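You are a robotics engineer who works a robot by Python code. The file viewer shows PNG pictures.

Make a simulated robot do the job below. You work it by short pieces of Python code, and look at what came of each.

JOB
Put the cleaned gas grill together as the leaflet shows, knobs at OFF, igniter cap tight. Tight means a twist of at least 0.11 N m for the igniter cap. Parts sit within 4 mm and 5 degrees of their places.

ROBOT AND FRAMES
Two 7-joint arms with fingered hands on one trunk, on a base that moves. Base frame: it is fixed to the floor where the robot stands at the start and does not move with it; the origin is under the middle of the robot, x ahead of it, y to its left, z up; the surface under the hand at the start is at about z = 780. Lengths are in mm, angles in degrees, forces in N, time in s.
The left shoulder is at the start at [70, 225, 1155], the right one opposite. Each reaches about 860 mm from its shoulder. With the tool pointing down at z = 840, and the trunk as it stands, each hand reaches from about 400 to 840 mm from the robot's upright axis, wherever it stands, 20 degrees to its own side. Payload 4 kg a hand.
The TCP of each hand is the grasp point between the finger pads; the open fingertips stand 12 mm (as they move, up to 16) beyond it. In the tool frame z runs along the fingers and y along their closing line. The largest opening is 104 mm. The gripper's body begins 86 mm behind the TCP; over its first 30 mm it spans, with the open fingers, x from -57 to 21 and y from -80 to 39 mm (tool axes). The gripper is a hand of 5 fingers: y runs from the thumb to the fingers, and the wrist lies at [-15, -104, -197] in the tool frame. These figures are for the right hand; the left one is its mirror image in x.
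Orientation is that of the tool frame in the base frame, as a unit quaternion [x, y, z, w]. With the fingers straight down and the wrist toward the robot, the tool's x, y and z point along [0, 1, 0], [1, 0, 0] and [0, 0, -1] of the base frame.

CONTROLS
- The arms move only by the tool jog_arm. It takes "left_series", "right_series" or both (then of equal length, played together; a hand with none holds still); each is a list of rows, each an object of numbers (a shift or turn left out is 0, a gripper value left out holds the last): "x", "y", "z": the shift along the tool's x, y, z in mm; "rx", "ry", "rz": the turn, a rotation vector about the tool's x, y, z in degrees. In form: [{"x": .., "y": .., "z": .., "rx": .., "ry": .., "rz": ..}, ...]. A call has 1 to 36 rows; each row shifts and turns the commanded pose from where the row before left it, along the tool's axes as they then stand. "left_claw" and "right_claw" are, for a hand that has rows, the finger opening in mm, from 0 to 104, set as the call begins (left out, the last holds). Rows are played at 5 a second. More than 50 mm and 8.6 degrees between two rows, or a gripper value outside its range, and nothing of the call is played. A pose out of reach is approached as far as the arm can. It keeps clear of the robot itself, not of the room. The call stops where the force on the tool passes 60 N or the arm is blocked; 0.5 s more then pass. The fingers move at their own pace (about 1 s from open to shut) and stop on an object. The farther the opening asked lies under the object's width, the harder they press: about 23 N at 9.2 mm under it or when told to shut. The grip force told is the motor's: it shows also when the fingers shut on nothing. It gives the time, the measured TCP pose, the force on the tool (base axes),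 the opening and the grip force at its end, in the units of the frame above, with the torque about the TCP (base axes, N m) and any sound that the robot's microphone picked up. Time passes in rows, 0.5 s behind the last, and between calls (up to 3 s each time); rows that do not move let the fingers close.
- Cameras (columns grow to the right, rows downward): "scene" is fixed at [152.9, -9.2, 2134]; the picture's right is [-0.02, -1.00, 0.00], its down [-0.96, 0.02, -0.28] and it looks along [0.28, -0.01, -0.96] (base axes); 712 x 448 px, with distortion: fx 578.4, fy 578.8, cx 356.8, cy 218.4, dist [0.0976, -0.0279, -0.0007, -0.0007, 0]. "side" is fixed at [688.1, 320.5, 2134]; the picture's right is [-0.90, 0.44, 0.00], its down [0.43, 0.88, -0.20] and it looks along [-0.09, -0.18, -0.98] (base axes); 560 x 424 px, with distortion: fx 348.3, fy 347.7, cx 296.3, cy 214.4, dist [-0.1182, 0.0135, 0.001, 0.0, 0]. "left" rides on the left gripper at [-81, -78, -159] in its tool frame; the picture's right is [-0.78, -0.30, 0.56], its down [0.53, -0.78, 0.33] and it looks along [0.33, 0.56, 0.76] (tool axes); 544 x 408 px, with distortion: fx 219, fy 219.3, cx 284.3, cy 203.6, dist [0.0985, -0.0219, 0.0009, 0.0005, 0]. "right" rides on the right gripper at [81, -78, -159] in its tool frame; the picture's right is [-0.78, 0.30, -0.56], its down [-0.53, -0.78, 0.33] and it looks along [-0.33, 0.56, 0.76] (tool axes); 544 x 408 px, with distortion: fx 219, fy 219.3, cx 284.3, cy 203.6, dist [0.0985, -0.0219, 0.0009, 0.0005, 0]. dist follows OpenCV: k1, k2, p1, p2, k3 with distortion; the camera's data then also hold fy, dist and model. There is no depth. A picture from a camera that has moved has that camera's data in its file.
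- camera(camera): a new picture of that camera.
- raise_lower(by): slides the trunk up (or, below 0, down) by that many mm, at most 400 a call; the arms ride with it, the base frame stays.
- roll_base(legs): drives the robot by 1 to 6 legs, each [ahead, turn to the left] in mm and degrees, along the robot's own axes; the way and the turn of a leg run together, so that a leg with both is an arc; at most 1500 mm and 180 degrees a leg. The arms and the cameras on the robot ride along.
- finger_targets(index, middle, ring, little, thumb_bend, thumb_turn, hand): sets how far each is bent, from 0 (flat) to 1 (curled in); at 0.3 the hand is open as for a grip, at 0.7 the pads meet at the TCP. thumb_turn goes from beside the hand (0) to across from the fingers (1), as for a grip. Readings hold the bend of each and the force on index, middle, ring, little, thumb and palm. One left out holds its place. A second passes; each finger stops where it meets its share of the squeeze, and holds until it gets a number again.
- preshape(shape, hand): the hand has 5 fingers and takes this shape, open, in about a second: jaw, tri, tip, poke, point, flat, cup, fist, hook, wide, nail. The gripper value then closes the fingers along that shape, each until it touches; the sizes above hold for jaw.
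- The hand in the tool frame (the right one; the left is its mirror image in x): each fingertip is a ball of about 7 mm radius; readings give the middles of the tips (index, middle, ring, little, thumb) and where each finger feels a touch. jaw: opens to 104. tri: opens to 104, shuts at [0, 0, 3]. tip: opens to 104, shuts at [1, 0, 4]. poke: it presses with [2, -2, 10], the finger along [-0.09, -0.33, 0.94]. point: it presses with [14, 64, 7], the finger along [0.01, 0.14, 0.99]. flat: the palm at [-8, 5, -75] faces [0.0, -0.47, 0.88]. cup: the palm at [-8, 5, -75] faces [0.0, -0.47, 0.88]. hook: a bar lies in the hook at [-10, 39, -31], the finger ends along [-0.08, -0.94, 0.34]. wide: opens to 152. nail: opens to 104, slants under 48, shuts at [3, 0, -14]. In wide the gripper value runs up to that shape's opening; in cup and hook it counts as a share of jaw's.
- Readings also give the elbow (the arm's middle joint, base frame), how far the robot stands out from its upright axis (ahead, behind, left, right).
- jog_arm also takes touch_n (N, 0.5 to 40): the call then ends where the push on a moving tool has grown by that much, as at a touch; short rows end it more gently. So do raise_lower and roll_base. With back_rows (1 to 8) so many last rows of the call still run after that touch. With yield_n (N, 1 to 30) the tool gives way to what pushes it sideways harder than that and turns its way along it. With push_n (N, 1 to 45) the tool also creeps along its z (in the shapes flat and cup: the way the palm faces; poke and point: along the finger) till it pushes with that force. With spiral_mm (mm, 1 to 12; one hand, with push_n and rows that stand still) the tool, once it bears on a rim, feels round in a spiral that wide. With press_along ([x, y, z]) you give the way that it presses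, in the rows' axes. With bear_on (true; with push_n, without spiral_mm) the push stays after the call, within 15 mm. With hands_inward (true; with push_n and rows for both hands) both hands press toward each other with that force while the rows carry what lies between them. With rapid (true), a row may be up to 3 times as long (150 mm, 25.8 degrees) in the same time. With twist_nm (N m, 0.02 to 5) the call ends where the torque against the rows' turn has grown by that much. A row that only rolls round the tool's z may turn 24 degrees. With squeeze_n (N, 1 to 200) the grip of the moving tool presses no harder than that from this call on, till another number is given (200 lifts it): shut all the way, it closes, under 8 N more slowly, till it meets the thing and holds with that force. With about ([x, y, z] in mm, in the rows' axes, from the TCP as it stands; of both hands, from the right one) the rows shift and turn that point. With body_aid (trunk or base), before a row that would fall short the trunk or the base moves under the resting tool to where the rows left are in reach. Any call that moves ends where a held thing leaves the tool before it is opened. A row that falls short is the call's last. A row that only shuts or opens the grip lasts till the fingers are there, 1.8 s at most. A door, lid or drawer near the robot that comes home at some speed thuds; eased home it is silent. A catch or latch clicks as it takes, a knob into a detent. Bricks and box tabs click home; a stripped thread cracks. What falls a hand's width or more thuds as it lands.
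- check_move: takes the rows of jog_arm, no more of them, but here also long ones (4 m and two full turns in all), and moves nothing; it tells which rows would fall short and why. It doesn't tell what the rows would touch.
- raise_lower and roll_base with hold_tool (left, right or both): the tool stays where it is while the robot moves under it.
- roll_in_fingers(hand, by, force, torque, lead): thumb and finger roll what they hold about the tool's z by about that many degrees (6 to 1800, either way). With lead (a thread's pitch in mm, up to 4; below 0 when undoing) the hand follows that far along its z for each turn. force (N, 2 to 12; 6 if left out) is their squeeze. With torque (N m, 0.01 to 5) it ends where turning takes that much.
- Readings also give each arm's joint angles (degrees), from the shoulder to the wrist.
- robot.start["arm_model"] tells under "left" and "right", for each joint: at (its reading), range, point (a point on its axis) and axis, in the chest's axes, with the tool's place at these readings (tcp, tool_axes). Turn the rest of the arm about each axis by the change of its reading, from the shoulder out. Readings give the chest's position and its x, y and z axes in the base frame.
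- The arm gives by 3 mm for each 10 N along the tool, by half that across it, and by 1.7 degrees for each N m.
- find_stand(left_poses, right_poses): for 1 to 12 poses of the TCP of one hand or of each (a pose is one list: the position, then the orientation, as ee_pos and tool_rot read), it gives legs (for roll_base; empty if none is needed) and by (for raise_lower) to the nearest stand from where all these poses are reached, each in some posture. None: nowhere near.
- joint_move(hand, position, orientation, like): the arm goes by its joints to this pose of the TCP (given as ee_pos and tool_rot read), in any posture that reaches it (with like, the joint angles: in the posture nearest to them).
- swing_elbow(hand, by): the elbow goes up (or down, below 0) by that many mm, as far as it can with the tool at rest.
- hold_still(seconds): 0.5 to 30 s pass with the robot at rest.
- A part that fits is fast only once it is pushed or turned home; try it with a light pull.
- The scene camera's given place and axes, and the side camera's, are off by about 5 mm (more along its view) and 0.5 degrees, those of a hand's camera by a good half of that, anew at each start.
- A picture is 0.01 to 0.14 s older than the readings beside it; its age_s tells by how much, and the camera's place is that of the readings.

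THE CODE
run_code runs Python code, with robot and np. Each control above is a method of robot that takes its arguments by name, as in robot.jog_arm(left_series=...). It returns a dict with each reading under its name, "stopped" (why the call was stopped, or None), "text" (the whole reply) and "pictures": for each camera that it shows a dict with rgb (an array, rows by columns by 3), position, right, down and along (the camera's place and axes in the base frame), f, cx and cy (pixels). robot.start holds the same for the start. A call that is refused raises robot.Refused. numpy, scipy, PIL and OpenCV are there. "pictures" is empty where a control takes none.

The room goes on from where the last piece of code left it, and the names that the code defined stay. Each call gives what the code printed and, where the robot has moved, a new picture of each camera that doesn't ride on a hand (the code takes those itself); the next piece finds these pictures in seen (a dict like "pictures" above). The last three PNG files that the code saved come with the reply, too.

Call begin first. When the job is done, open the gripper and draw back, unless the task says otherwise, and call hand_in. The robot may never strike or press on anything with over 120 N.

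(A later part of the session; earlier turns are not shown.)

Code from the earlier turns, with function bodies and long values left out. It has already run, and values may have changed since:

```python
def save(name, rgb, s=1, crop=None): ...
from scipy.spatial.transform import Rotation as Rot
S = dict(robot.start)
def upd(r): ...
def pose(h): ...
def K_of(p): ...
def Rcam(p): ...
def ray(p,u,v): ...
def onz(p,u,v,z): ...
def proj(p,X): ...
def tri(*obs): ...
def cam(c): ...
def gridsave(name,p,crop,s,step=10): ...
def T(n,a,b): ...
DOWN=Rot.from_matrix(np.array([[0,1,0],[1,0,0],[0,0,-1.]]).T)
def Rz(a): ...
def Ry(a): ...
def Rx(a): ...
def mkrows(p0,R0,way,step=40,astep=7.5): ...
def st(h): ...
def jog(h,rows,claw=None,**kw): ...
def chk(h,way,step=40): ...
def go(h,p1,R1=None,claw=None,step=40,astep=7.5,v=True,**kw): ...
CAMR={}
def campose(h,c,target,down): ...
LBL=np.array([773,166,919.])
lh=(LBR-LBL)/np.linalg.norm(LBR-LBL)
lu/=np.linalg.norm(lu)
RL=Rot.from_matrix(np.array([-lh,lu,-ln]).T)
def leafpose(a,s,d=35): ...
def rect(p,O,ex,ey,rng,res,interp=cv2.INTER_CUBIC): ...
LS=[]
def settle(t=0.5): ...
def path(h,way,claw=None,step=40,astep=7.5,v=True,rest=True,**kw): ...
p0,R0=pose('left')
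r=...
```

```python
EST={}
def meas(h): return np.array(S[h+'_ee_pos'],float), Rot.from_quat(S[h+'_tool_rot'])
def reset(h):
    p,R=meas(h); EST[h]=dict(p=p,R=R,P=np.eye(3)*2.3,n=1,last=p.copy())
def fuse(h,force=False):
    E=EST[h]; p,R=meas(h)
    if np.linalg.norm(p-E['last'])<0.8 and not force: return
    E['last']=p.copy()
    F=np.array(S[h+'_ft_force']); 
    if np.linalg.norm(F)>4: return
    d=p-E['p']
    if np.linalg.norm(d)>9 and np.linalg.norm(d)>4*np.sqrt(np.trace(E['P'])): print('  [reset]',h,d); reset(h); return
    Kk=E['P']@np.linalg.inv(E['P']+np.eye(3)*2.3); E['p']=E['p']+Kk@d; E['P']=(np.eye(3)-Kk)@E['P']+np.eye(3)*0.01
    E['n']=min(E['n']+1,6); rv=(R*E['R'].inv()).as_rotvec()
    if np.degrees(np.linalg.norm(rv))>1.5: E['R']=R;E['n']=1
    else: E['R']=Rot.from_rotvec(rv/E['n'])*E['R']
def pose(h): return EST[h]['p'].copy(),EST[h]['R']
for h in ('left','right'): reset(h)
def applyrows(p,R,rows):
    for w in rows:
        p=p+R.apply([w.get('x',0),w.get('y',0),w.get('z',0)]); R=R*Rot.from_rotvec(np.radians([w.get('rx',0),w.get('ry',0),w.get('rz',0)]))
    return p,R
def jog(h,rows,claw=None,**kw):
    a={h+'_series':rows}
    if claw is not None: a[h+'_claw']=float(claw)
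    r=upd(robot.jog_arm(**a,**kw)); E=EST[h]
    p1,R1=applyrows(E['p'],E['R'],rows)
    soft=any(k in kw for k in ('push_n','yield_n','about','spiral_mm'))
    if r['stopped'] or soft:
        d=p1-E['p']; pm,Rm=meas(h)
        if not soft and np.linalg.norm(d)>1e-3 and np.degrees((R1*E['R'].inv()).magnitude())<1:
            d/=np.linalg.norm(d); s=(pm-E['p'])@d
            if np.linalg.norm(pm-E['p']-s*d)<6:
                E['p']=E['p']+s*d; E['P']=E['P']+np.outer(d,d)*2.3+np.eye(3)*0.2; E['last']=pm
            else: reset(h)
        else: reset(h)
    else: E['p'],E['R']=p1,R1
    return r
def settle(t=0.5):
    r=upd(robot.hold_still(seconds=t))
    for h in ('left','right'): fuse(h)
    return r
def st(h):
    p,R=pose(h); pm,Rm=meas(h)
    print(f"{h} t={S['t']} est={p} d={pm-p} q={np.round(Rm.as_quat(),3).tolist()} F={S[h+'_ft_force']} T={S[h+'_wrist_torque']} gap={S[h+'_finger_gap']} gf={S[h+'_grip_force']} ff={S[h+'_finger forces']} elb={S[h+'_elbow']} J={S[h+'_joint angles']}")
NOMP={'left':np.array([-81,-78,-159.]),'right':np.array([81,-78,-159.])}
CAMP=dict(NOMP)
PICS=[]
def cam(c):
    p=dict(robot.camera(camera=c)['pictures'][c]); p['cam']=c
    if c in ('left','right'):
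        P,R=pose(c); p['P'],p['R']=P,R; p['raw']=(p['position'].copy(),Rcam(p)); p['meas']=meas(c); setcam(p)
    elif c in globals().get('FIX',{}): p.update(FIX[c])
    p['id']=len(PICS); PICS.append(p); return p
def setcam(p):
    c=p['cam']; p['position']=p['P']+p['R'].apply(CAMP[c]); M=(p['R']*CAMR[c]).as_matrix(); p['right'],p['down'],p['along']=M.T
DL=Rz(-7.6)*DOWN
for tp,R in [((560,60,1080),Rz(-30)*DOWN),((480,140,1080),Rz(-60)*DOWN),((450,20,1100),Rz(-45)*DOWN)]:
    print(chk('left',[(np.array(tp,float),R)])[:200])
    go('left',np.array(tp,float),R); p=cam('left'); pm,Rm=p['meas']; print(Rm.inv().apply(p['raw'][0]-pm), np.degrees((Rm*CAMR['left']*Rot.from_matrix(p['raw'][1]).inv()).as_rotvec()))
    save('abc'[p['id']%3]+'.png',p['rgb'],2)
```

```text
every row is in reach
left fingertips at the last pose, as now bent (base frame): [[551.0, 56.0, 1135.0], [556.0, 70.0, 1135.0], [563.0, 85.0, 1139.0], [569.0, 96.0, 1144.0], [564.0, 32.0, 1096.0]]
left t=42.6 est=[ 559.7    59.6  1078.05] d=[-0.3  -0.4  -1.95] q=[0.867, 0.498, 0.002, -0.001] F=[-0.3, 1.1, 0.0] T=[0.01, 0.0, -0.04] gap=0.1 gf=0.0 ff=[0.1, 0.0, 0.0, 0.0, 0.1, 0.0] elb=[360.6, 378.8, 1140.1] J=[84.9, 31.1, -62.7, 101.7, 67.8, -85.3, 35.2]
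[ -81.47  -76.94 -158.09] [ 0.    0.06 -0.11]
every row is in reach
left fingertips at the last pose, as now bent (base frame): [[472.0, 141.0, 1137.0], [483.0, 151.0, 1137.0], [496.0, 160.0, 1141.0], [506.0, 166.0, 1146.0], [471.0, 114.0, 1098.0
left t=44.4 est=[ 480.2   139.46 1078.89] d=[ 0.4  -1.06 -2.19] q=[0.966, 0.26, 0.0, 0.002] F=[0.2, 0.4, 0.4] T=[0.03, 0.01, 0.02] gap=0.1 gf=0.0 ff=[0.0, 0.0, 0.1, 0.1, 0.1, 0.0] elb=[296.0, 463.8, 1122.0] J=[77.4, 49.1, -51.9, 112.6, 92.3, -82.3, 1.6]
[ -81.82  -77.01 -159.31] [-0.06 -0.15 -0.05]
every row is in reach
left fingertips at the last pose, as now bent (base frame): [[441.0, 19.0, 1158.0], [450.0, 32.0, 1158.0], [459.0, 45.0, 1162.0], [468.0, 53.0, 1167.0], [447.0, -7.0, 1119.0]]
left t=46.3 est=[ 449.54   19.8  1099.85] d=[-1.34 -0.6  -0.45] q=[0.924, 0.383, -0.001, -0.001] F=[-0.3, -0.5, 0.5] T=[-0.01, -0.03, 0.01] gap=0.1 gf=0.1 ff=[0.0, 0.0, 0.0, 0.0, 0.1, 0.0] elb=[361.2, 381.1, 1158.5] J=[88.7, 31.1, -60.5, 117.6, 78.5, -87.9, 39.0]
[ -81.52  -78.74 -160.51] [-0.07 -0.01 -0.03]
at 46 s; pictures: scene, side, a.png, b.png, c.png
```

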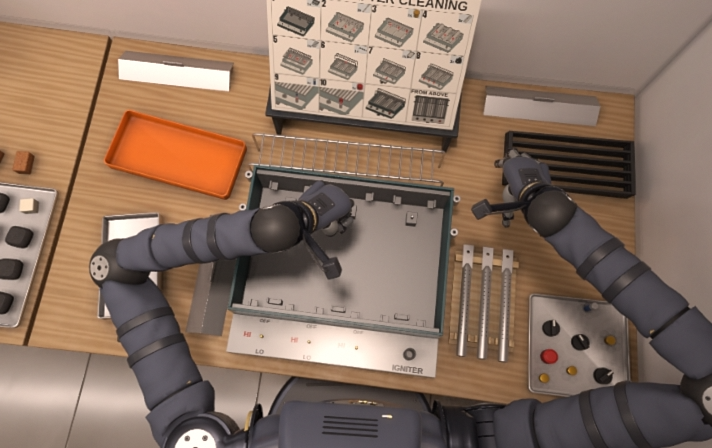

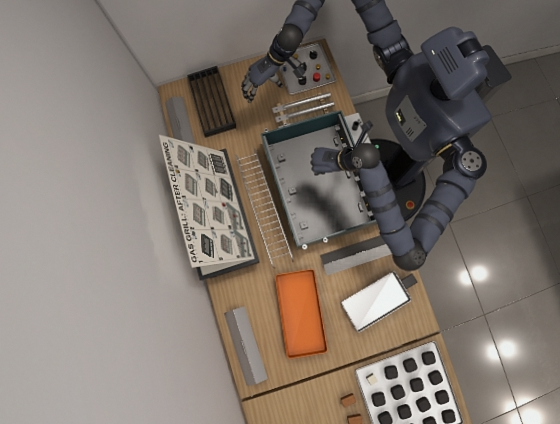

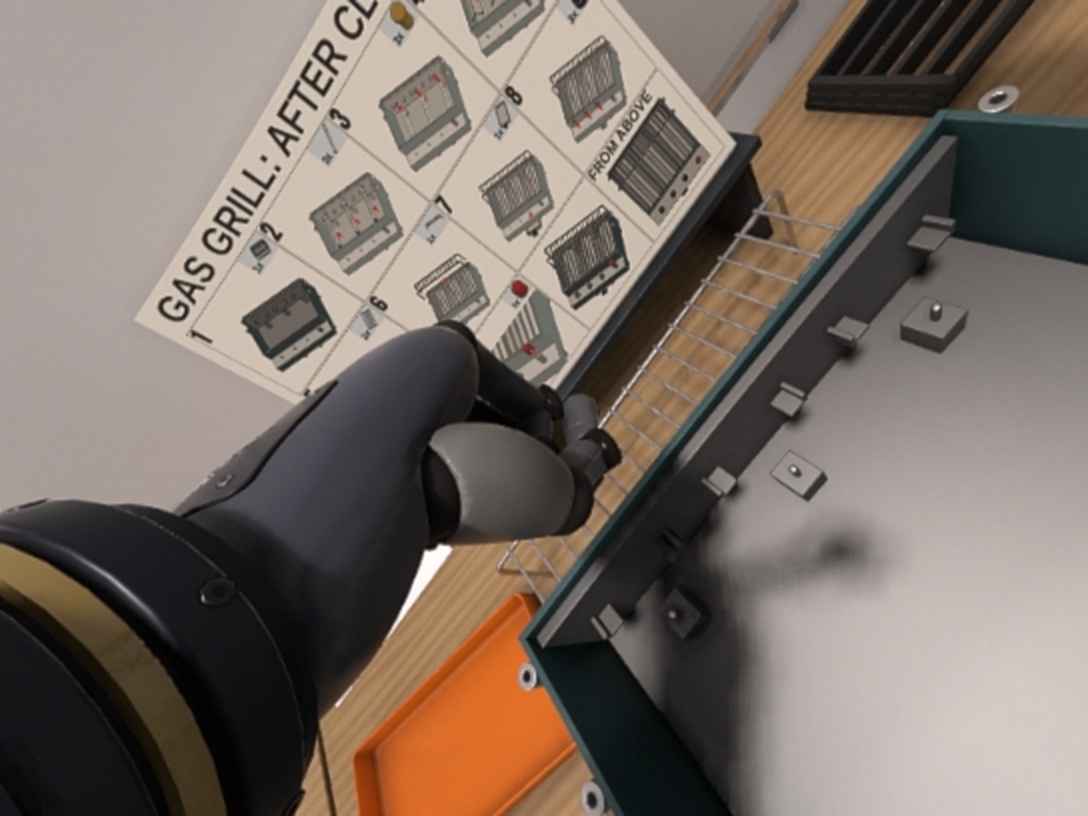

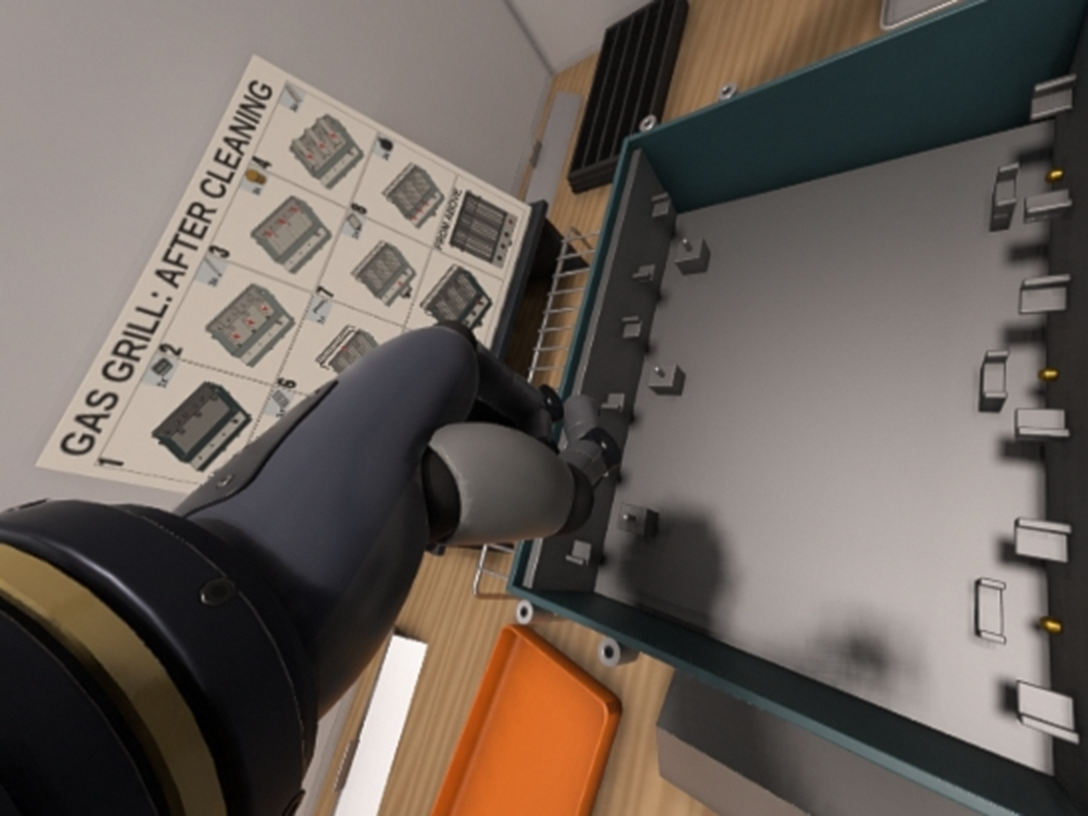

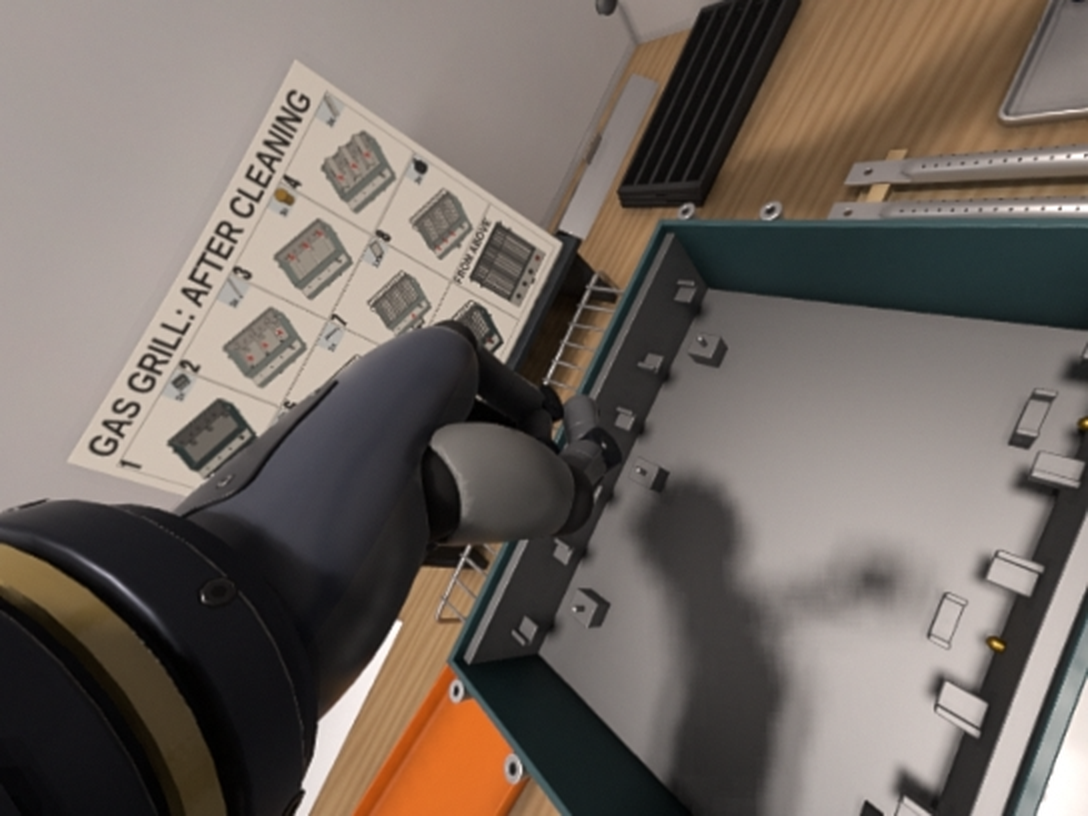

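```python
for tp,R in [((520,60,1020),Rz(-95)*DOWN),((520,-60,1000),Rz(-90)*Ry(10)*DOWN),((400,120,1030),Rz(-80)*DOWN)]:
    t=chk('left',[(np.array(tp,float),R)]); print(t[:300])
    if t.startswith('every'):
        go('left',np.array(tp,float),R); p=cam('left'); save('abc'[p['id']%3]+'.png',p['rgb'],2)
```

```text
every row is in reach
left fingertips at the last pose, as now bent (base frame): [[514.0, 65.0, 1078.0], [529.0, 67.0, 1078.0], [545.0, 68.0, 1082.0], [557.0, 67.0, 1087.0], [498.0, 44.0, 1039.0]]
left t=48.7 est=[ 519.96   60.   1019.8 ] d=[-0.16 -0.   -0.8 ] q=[0.999, -0.045, -0.002, 0.001] F=[0.0, -0.3, -1.1] T=[0.0, 0.0, 0.01] gap=0.1 gf=0.0 ff=[0.0, 0.0, 0.0, 0.0, 0.1, 0.0] elb=[356.3, 380.2, 1094.7] J=[76.7, 30.7, -58.8, 89.6, 101.5, -85.0, -37.9]
every row is in reach
left fingertips at the last pose, as now bent (base frame): [[513.0, -65.0, 1058.0], [528.0, -62.0, 1059.0], [544.0, -61.0, 1063.0], [556.0, -62.0, 1068.0], [499.0, -81.0, 1016.0]]
left t=50.5 est=[519.72 -60.   999.86] d=[-1.32  0.   -0.66] q=[0.996, -0.002, -0.001, -0.085] F=[0.3, 0.2, -0.7] T=[0.03, -0.02, 0.01] gap=0.1 gf=0.0 ff=[0.1, 0.1, 0.1, 0.0, 0.1, 0.0] elb=[394.4, 268.0, 1113.5] J=[82.1, 11.0, -67.6, 80.4, 89.3, -84.1, -22.9]
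every row is in reach
left fingertips at the last pose, as now bent (base frame): [[393.0, 124.0, 1088.0], [407.0, 129.0, 1088.0], [422.0, 134.0, 1092.0], [434.0, 136.0, 1097.0], [383.0, 99.0, 1049.0]]
left t=52.6 est=[ 399.13  120.39 1029.83] d=[-4.93  2.21 -0.93] q=[0.996, 0.086, -0.001, 0.0] F=[0.5, 0.5, 0.4] T=[-0.03, 0.04, 0.03] gap=0.1 gf=0.2 ff=[0.0, 0.0, 0.1, 0.0, 0.0, 0.0] elb=[270.1, 483.0, 1097.0] J=[71.5, 54.3, -52.9, 125.3, 101.0, -77.6, -11.0]
at 53 s; pictures: scene, side, a.png, b.png, c.png
```

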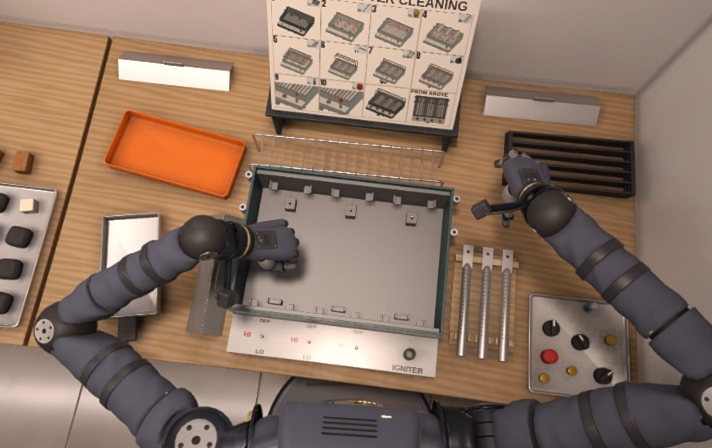

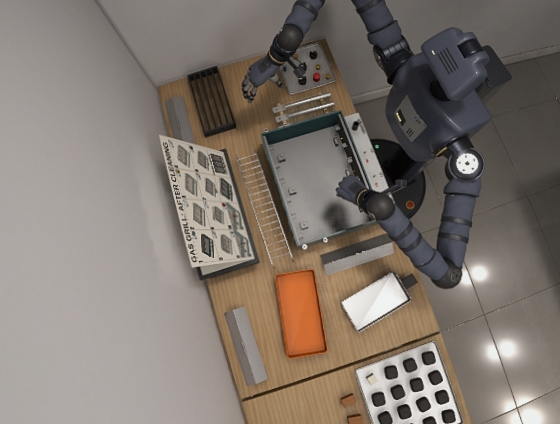

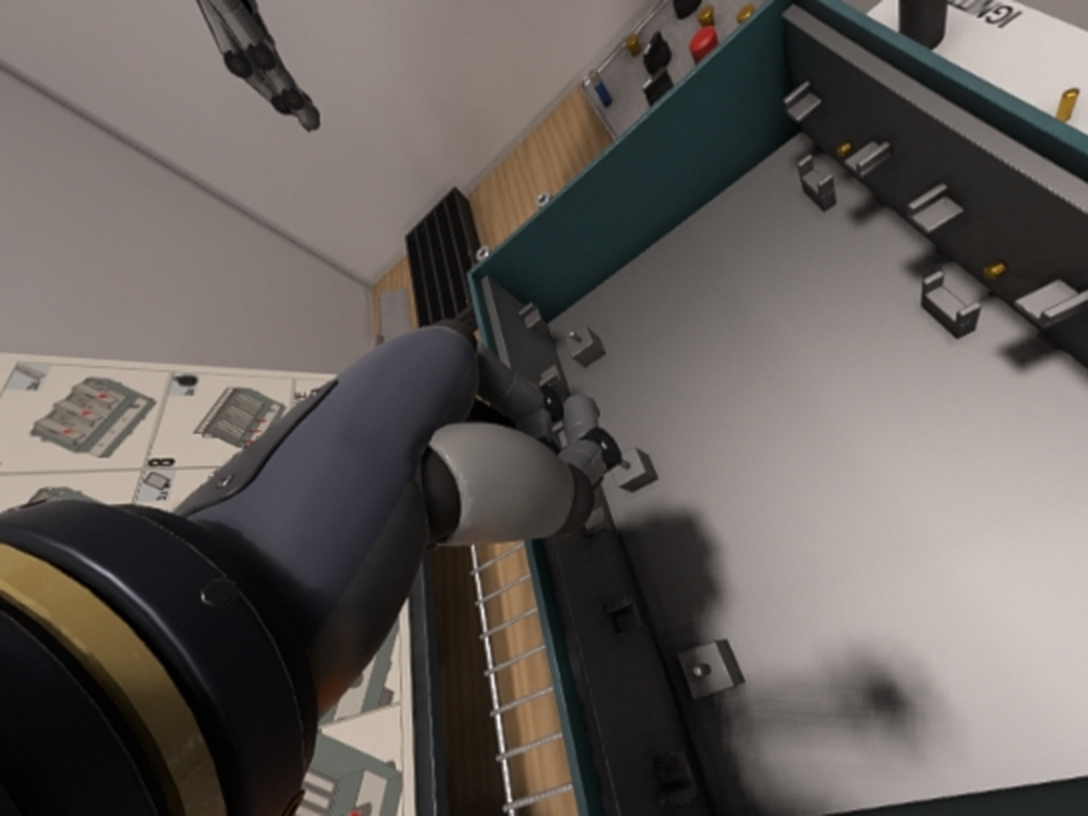

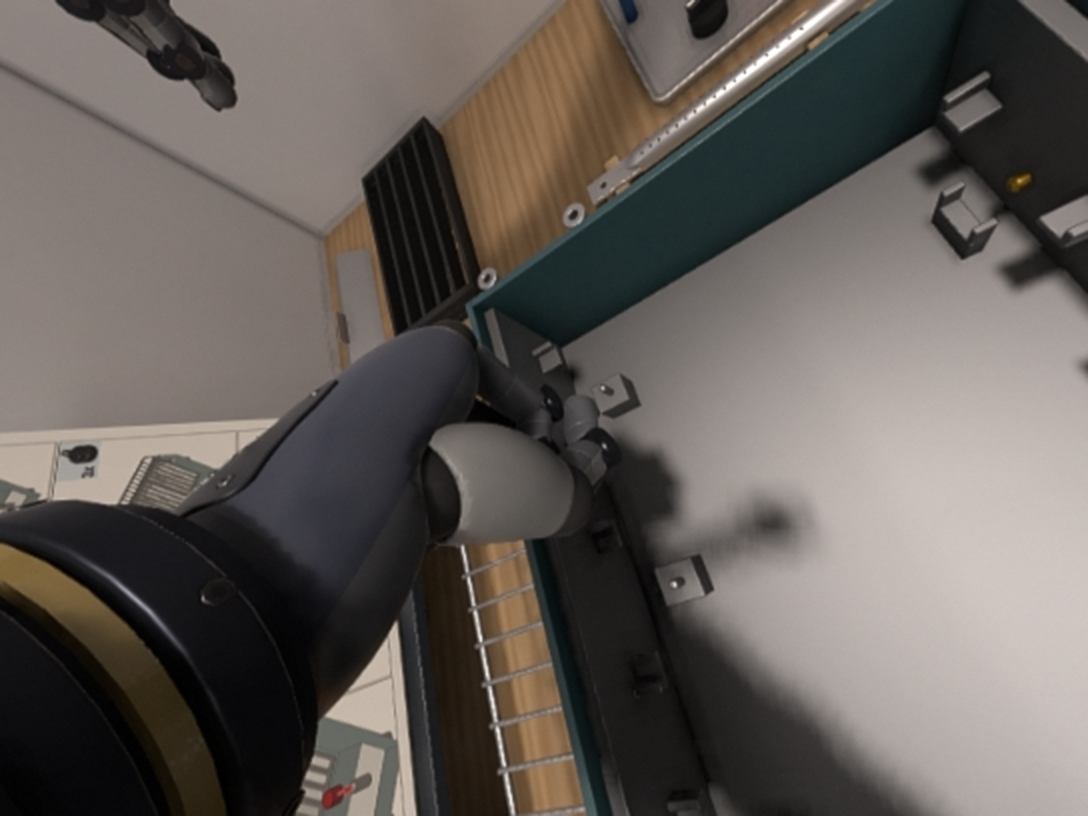

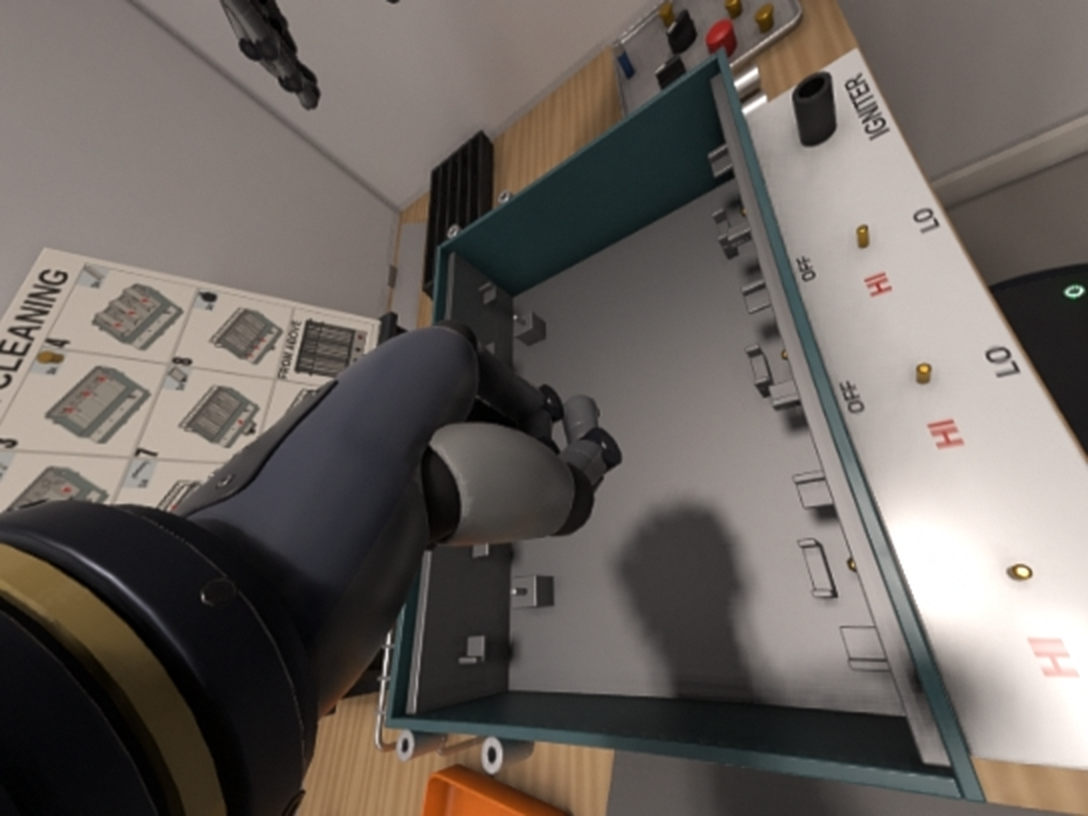

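```python
go('left',np.array([480,380,1080.]),Rz(-45)*DOWN); p=cam('left')
upd(robot.preshape(shape='fist',hand='right')); settle()
i=0
for tp,R in [((560,-180,1060),Rz(25)*DOWN),((480,-200,1050),Rz(55)*DOWN),((500,-90,1010),Rz(85)*DOWN)]:
    t=chk('right',[(np.array(tp,float),R)]); print(t[:300])
    if t.startswith('every'):
        go('right',np.array(tp,float),R); p=cam('right'); save('abc'[i]+'.png',p['rgb'],2); i+=1; print(p['id'])
```

```text
left t=55.0 est=[ 480.03  380.11 1080.4 ] d=[0.17 0.69 2.6 ] q=[0.925, 0.381, -0.001, -0.002] F=[0.8, 0.4, -0.1] T=[0.01, 0.01, -0.01] gap=0.1 gf=0.0 ff=[0.0, 0.1, 0.0, 0.1, 0.0, 0.1] elb=[155.4, 544.9, 1139.7] J=[71.9, 78.2, -45.5, 100.1, 105.5, -82.9, -21.8]
every row is in reach
right fingertips at the last pose, as now bent (base frame): [[552.0, -177.0, 1118.0], [557.0, -191.0, 1119.0], [561.0, -207.0, 1124.0], [566.0, -218.0, 1128.0], [567.0, -154.0, 1080.0]]
right t=59.0 est=[ 559.77 -180.17 1060.  ] d=[-1.07 -0.83 -0.  ] q=[0.536, 0.844, -0.002, -0.001] F=[0.1, -0.4, -0.1] T=[0.0, -0.02, 0.02] gap=95.8 gf=0.2 ff=[0.0, 0.0, 0.0, 0.1, 0.0, 0.0] elb=[246.1, -441.6, 1332.1] J=[-41.4, 137.0, 43.9, 106.6, 102.4, -40.4, 30.3]
7
every row is in reach
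right fingertips at the last pose, as now bent (base frame): [[471.0, -201.0, 1109.0], [483.0, -211.0, 1109.0], [494.0, -222.0, 1114.0], [504.0, -229.0, 1118.0], [474.0, -174.0, 1070.0]]
right t=60.8 est=[ 479.79 -200.17 1050.26] d=[-1.19 -0.93  1.44] q=[0.301, 0.954, 0.0, 0.001] F=[-0.2, -0.4, 0.9] T=[-0.01, 0.02, 0.03] gap=95.8 gf=0.0 ff=[0.0, 0.0, 0.1, 0.0, 0.0, 0.1] elb=[201.0, -504.4, 1272.8] J=[-44.0, 119.6, 51.4, 114.6, 117.9, -47.9, -12.6]
8
every row is in reach
right fingertips at the last pose, as now bent (base frame): [[493.0, -95.0, 1068.0], [508.0, -97.0, 1068.0], [524.0, -102.0, 1073.0], [536.0, -103.0, 1077.0], [482.0, -70.0, 1029.0]]
right t=62.8 est=[ 499.92  -89.85 1009.89] d=[-0.52  0.95 -0.69] q=[0.041, 0.999, 0.002, -0.001] F=[1.1, 0.3, -0.7] T=[-0.01, 0.0, 0.02] gap=95.8 gf=0.0 ff=[0.0, 0.0, 0.0, 0.0, 0.1, 0.1] elb=[306.3, -426.5, 1263.7] J=[-63.5, 139.4, 62.7, 100.4, 134.2, -48.2, -44.5]
9
at 63 s; pictures: scene, side, a.png, b.png, c.png
```

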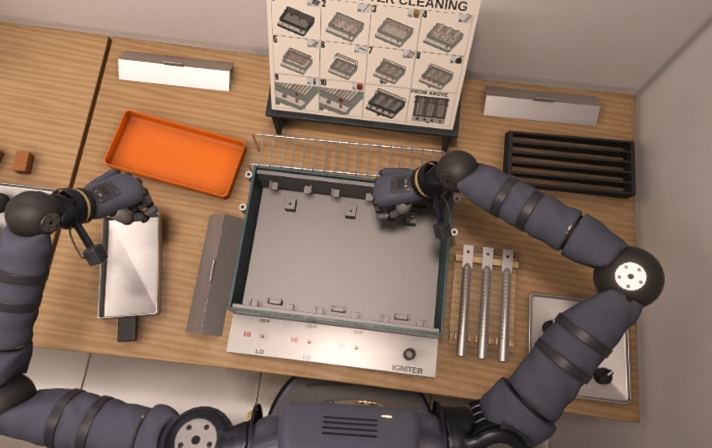

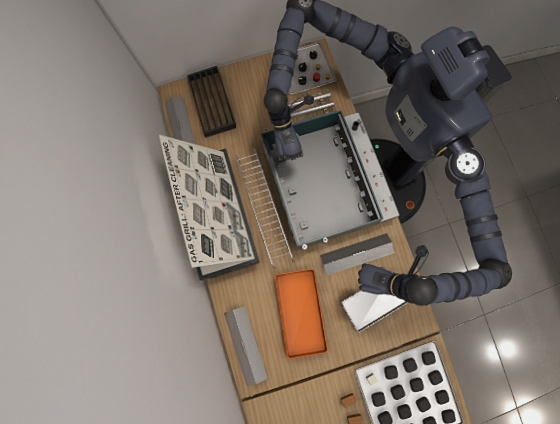

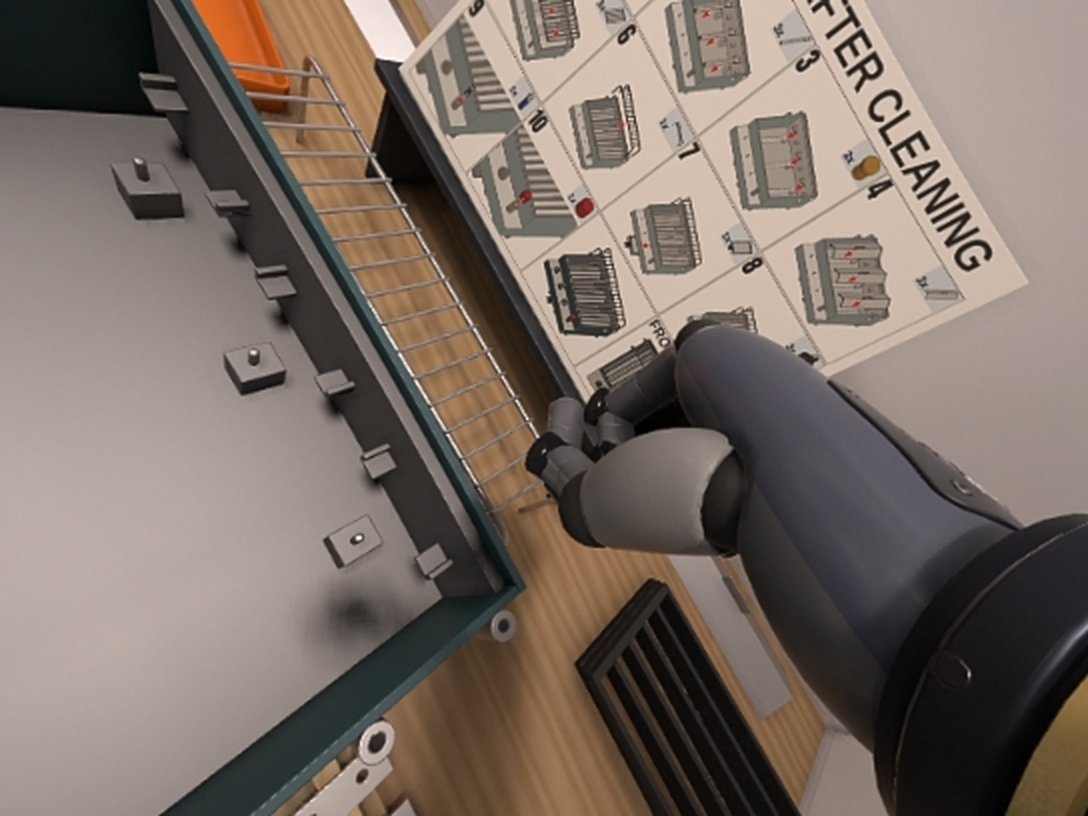

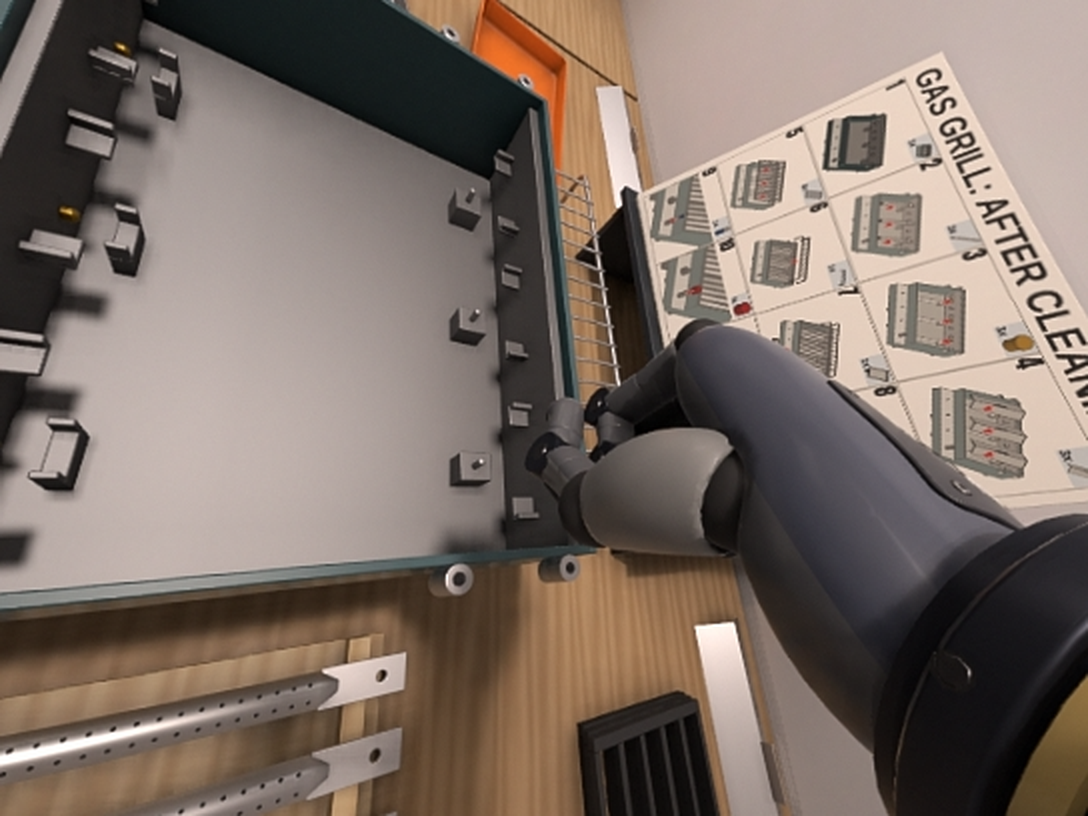

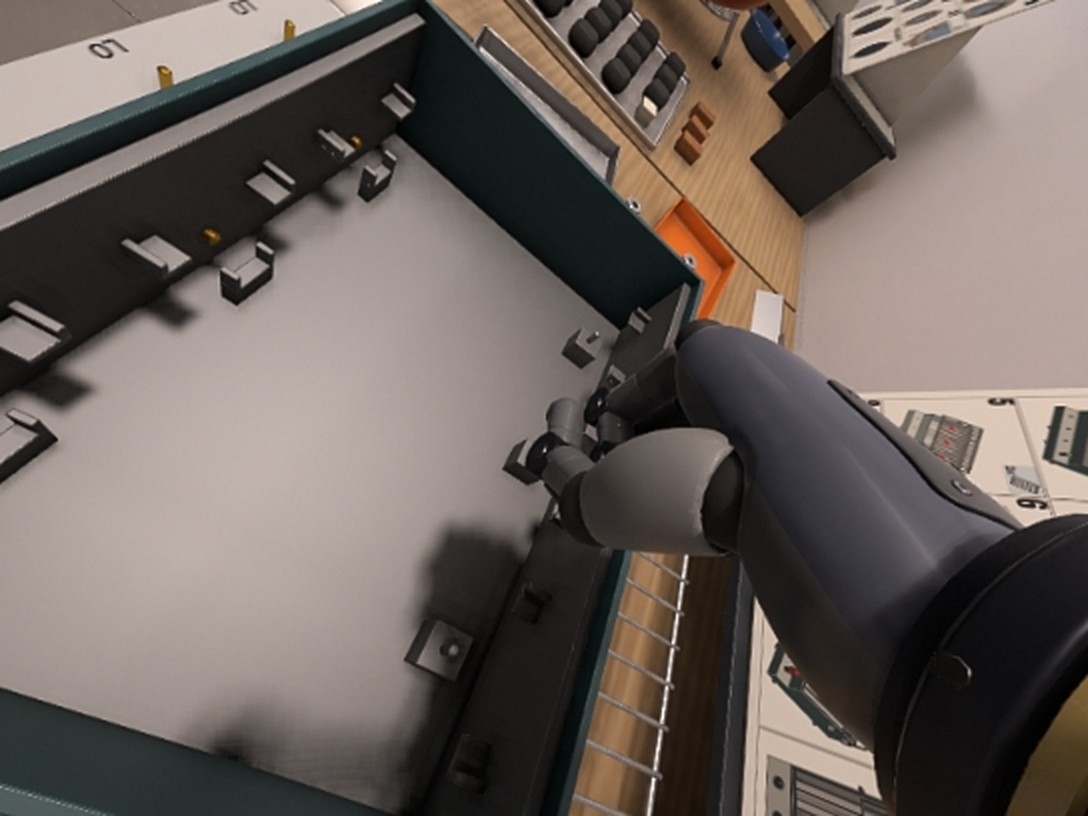

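```python
i=0
for tp,R in [((470,-300,1020),Rz(60)*DOWN),((400,-370,960),Rz(50)*DOWN),((480,-430,950),Rz(10)*DOWN)]:
    t=chk('right',[(np.array(tp,float),R)]); print(t[:300])
    if t.startswith('every'):
        go('right',np.array(tp,float),R); p=cam('right'); save('abc'[i]+'.png',p['rgb'],2); i+=1; print(p['id'],S['stands out'])
```

```text
every row is in reach
right fingertips at the last pose, as now bent (base frame): [[462.0, -302.0, 1078.0], [474.0, -310.0, 1078.0], [487.0, -321.0, 1083.0], [497.0, -327.0, 1087.0], [462.0, -274.0, 1039.0]]
right t=65.1 est=[ 469.98 -299.72 1019.76] d=[-0.18  2.02 -1.76] q=[0.259, 0.966, 0.001, 0.0] F=[0.3, 0.6, 0.0] T=[0.05, 0.05, 0.0] gap=95.8 gf=0.0 ff=[0.0, 0.0, 0.1, 0.1, 0.0, 0.0] elb=[152.5, -536.9, 1223.6] J=[-42.2, 106.7, 45.2, 109.1, 123.4, -56.1, -36.5]
10 [541.0, 270.0, 612.0, 610.0]
every row is in reach
right fingertips at the last pose, as now bent (base frame): [[392.0, -371.0, 1019.0], [403.0, -381.0, 1019.0], [413.0, -394.0, 1024.0], [422.0, -401.0, 1028.0], [396.0, -343.0, 980.0]]
right t=66.7 est=[ 400.18 -370.25  959.94] d=[ 1.42 -1.95 -0.44] q=[0.344, 0.939, 0.002, 0.001] F=[-0.1, 0.0, -0.2] T=[-0.02, 0.03, -0.01] gap=95.8 gf=0.1 ff=[0.0, 0.0, 0.0, 0.0, 0.1, 0.1] elb=[50.7, -549.9, 1101.8] J=[-35.9, 78.7, 43.2, 118.6, 103.5, -67.6, -30.9]
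11 [540.0, 270.0, 612.0, 619.0]
every row is in reach
right fingertips at the last pose, as now bent (base frame): [[473.0, -425.0, 1008.0], [475.0, -440.0, 1008.0], [475.0, -456.0, 1013.0], [477.0, -468.0, 1017.0], [494.0, -407.0, 969.0]]
right t=68.9 est=[ 480.22 -430.01  949.86] d=[ 1.88 -0.09 -1.16] q=[0.64, 0.768, 0.0, -0.003] F=[0.1, -0.3, 0.1] T=[-0.05, 0.02, 0.01] gap=95.8 gf=0.0 ff=[0.0, 0.0, 0.1, 0.0, 0.0, 0.0] elb=[84.9, -554.9, 1144.1] J=[-41.4, 88.6, 41.1, 111.6, 81.4, -53.9, 13.0]
12 [540.0, 270.0, 612.0, 618.0]
at 69 s; pictures: scene, side, a.png, b.png, c.png
```

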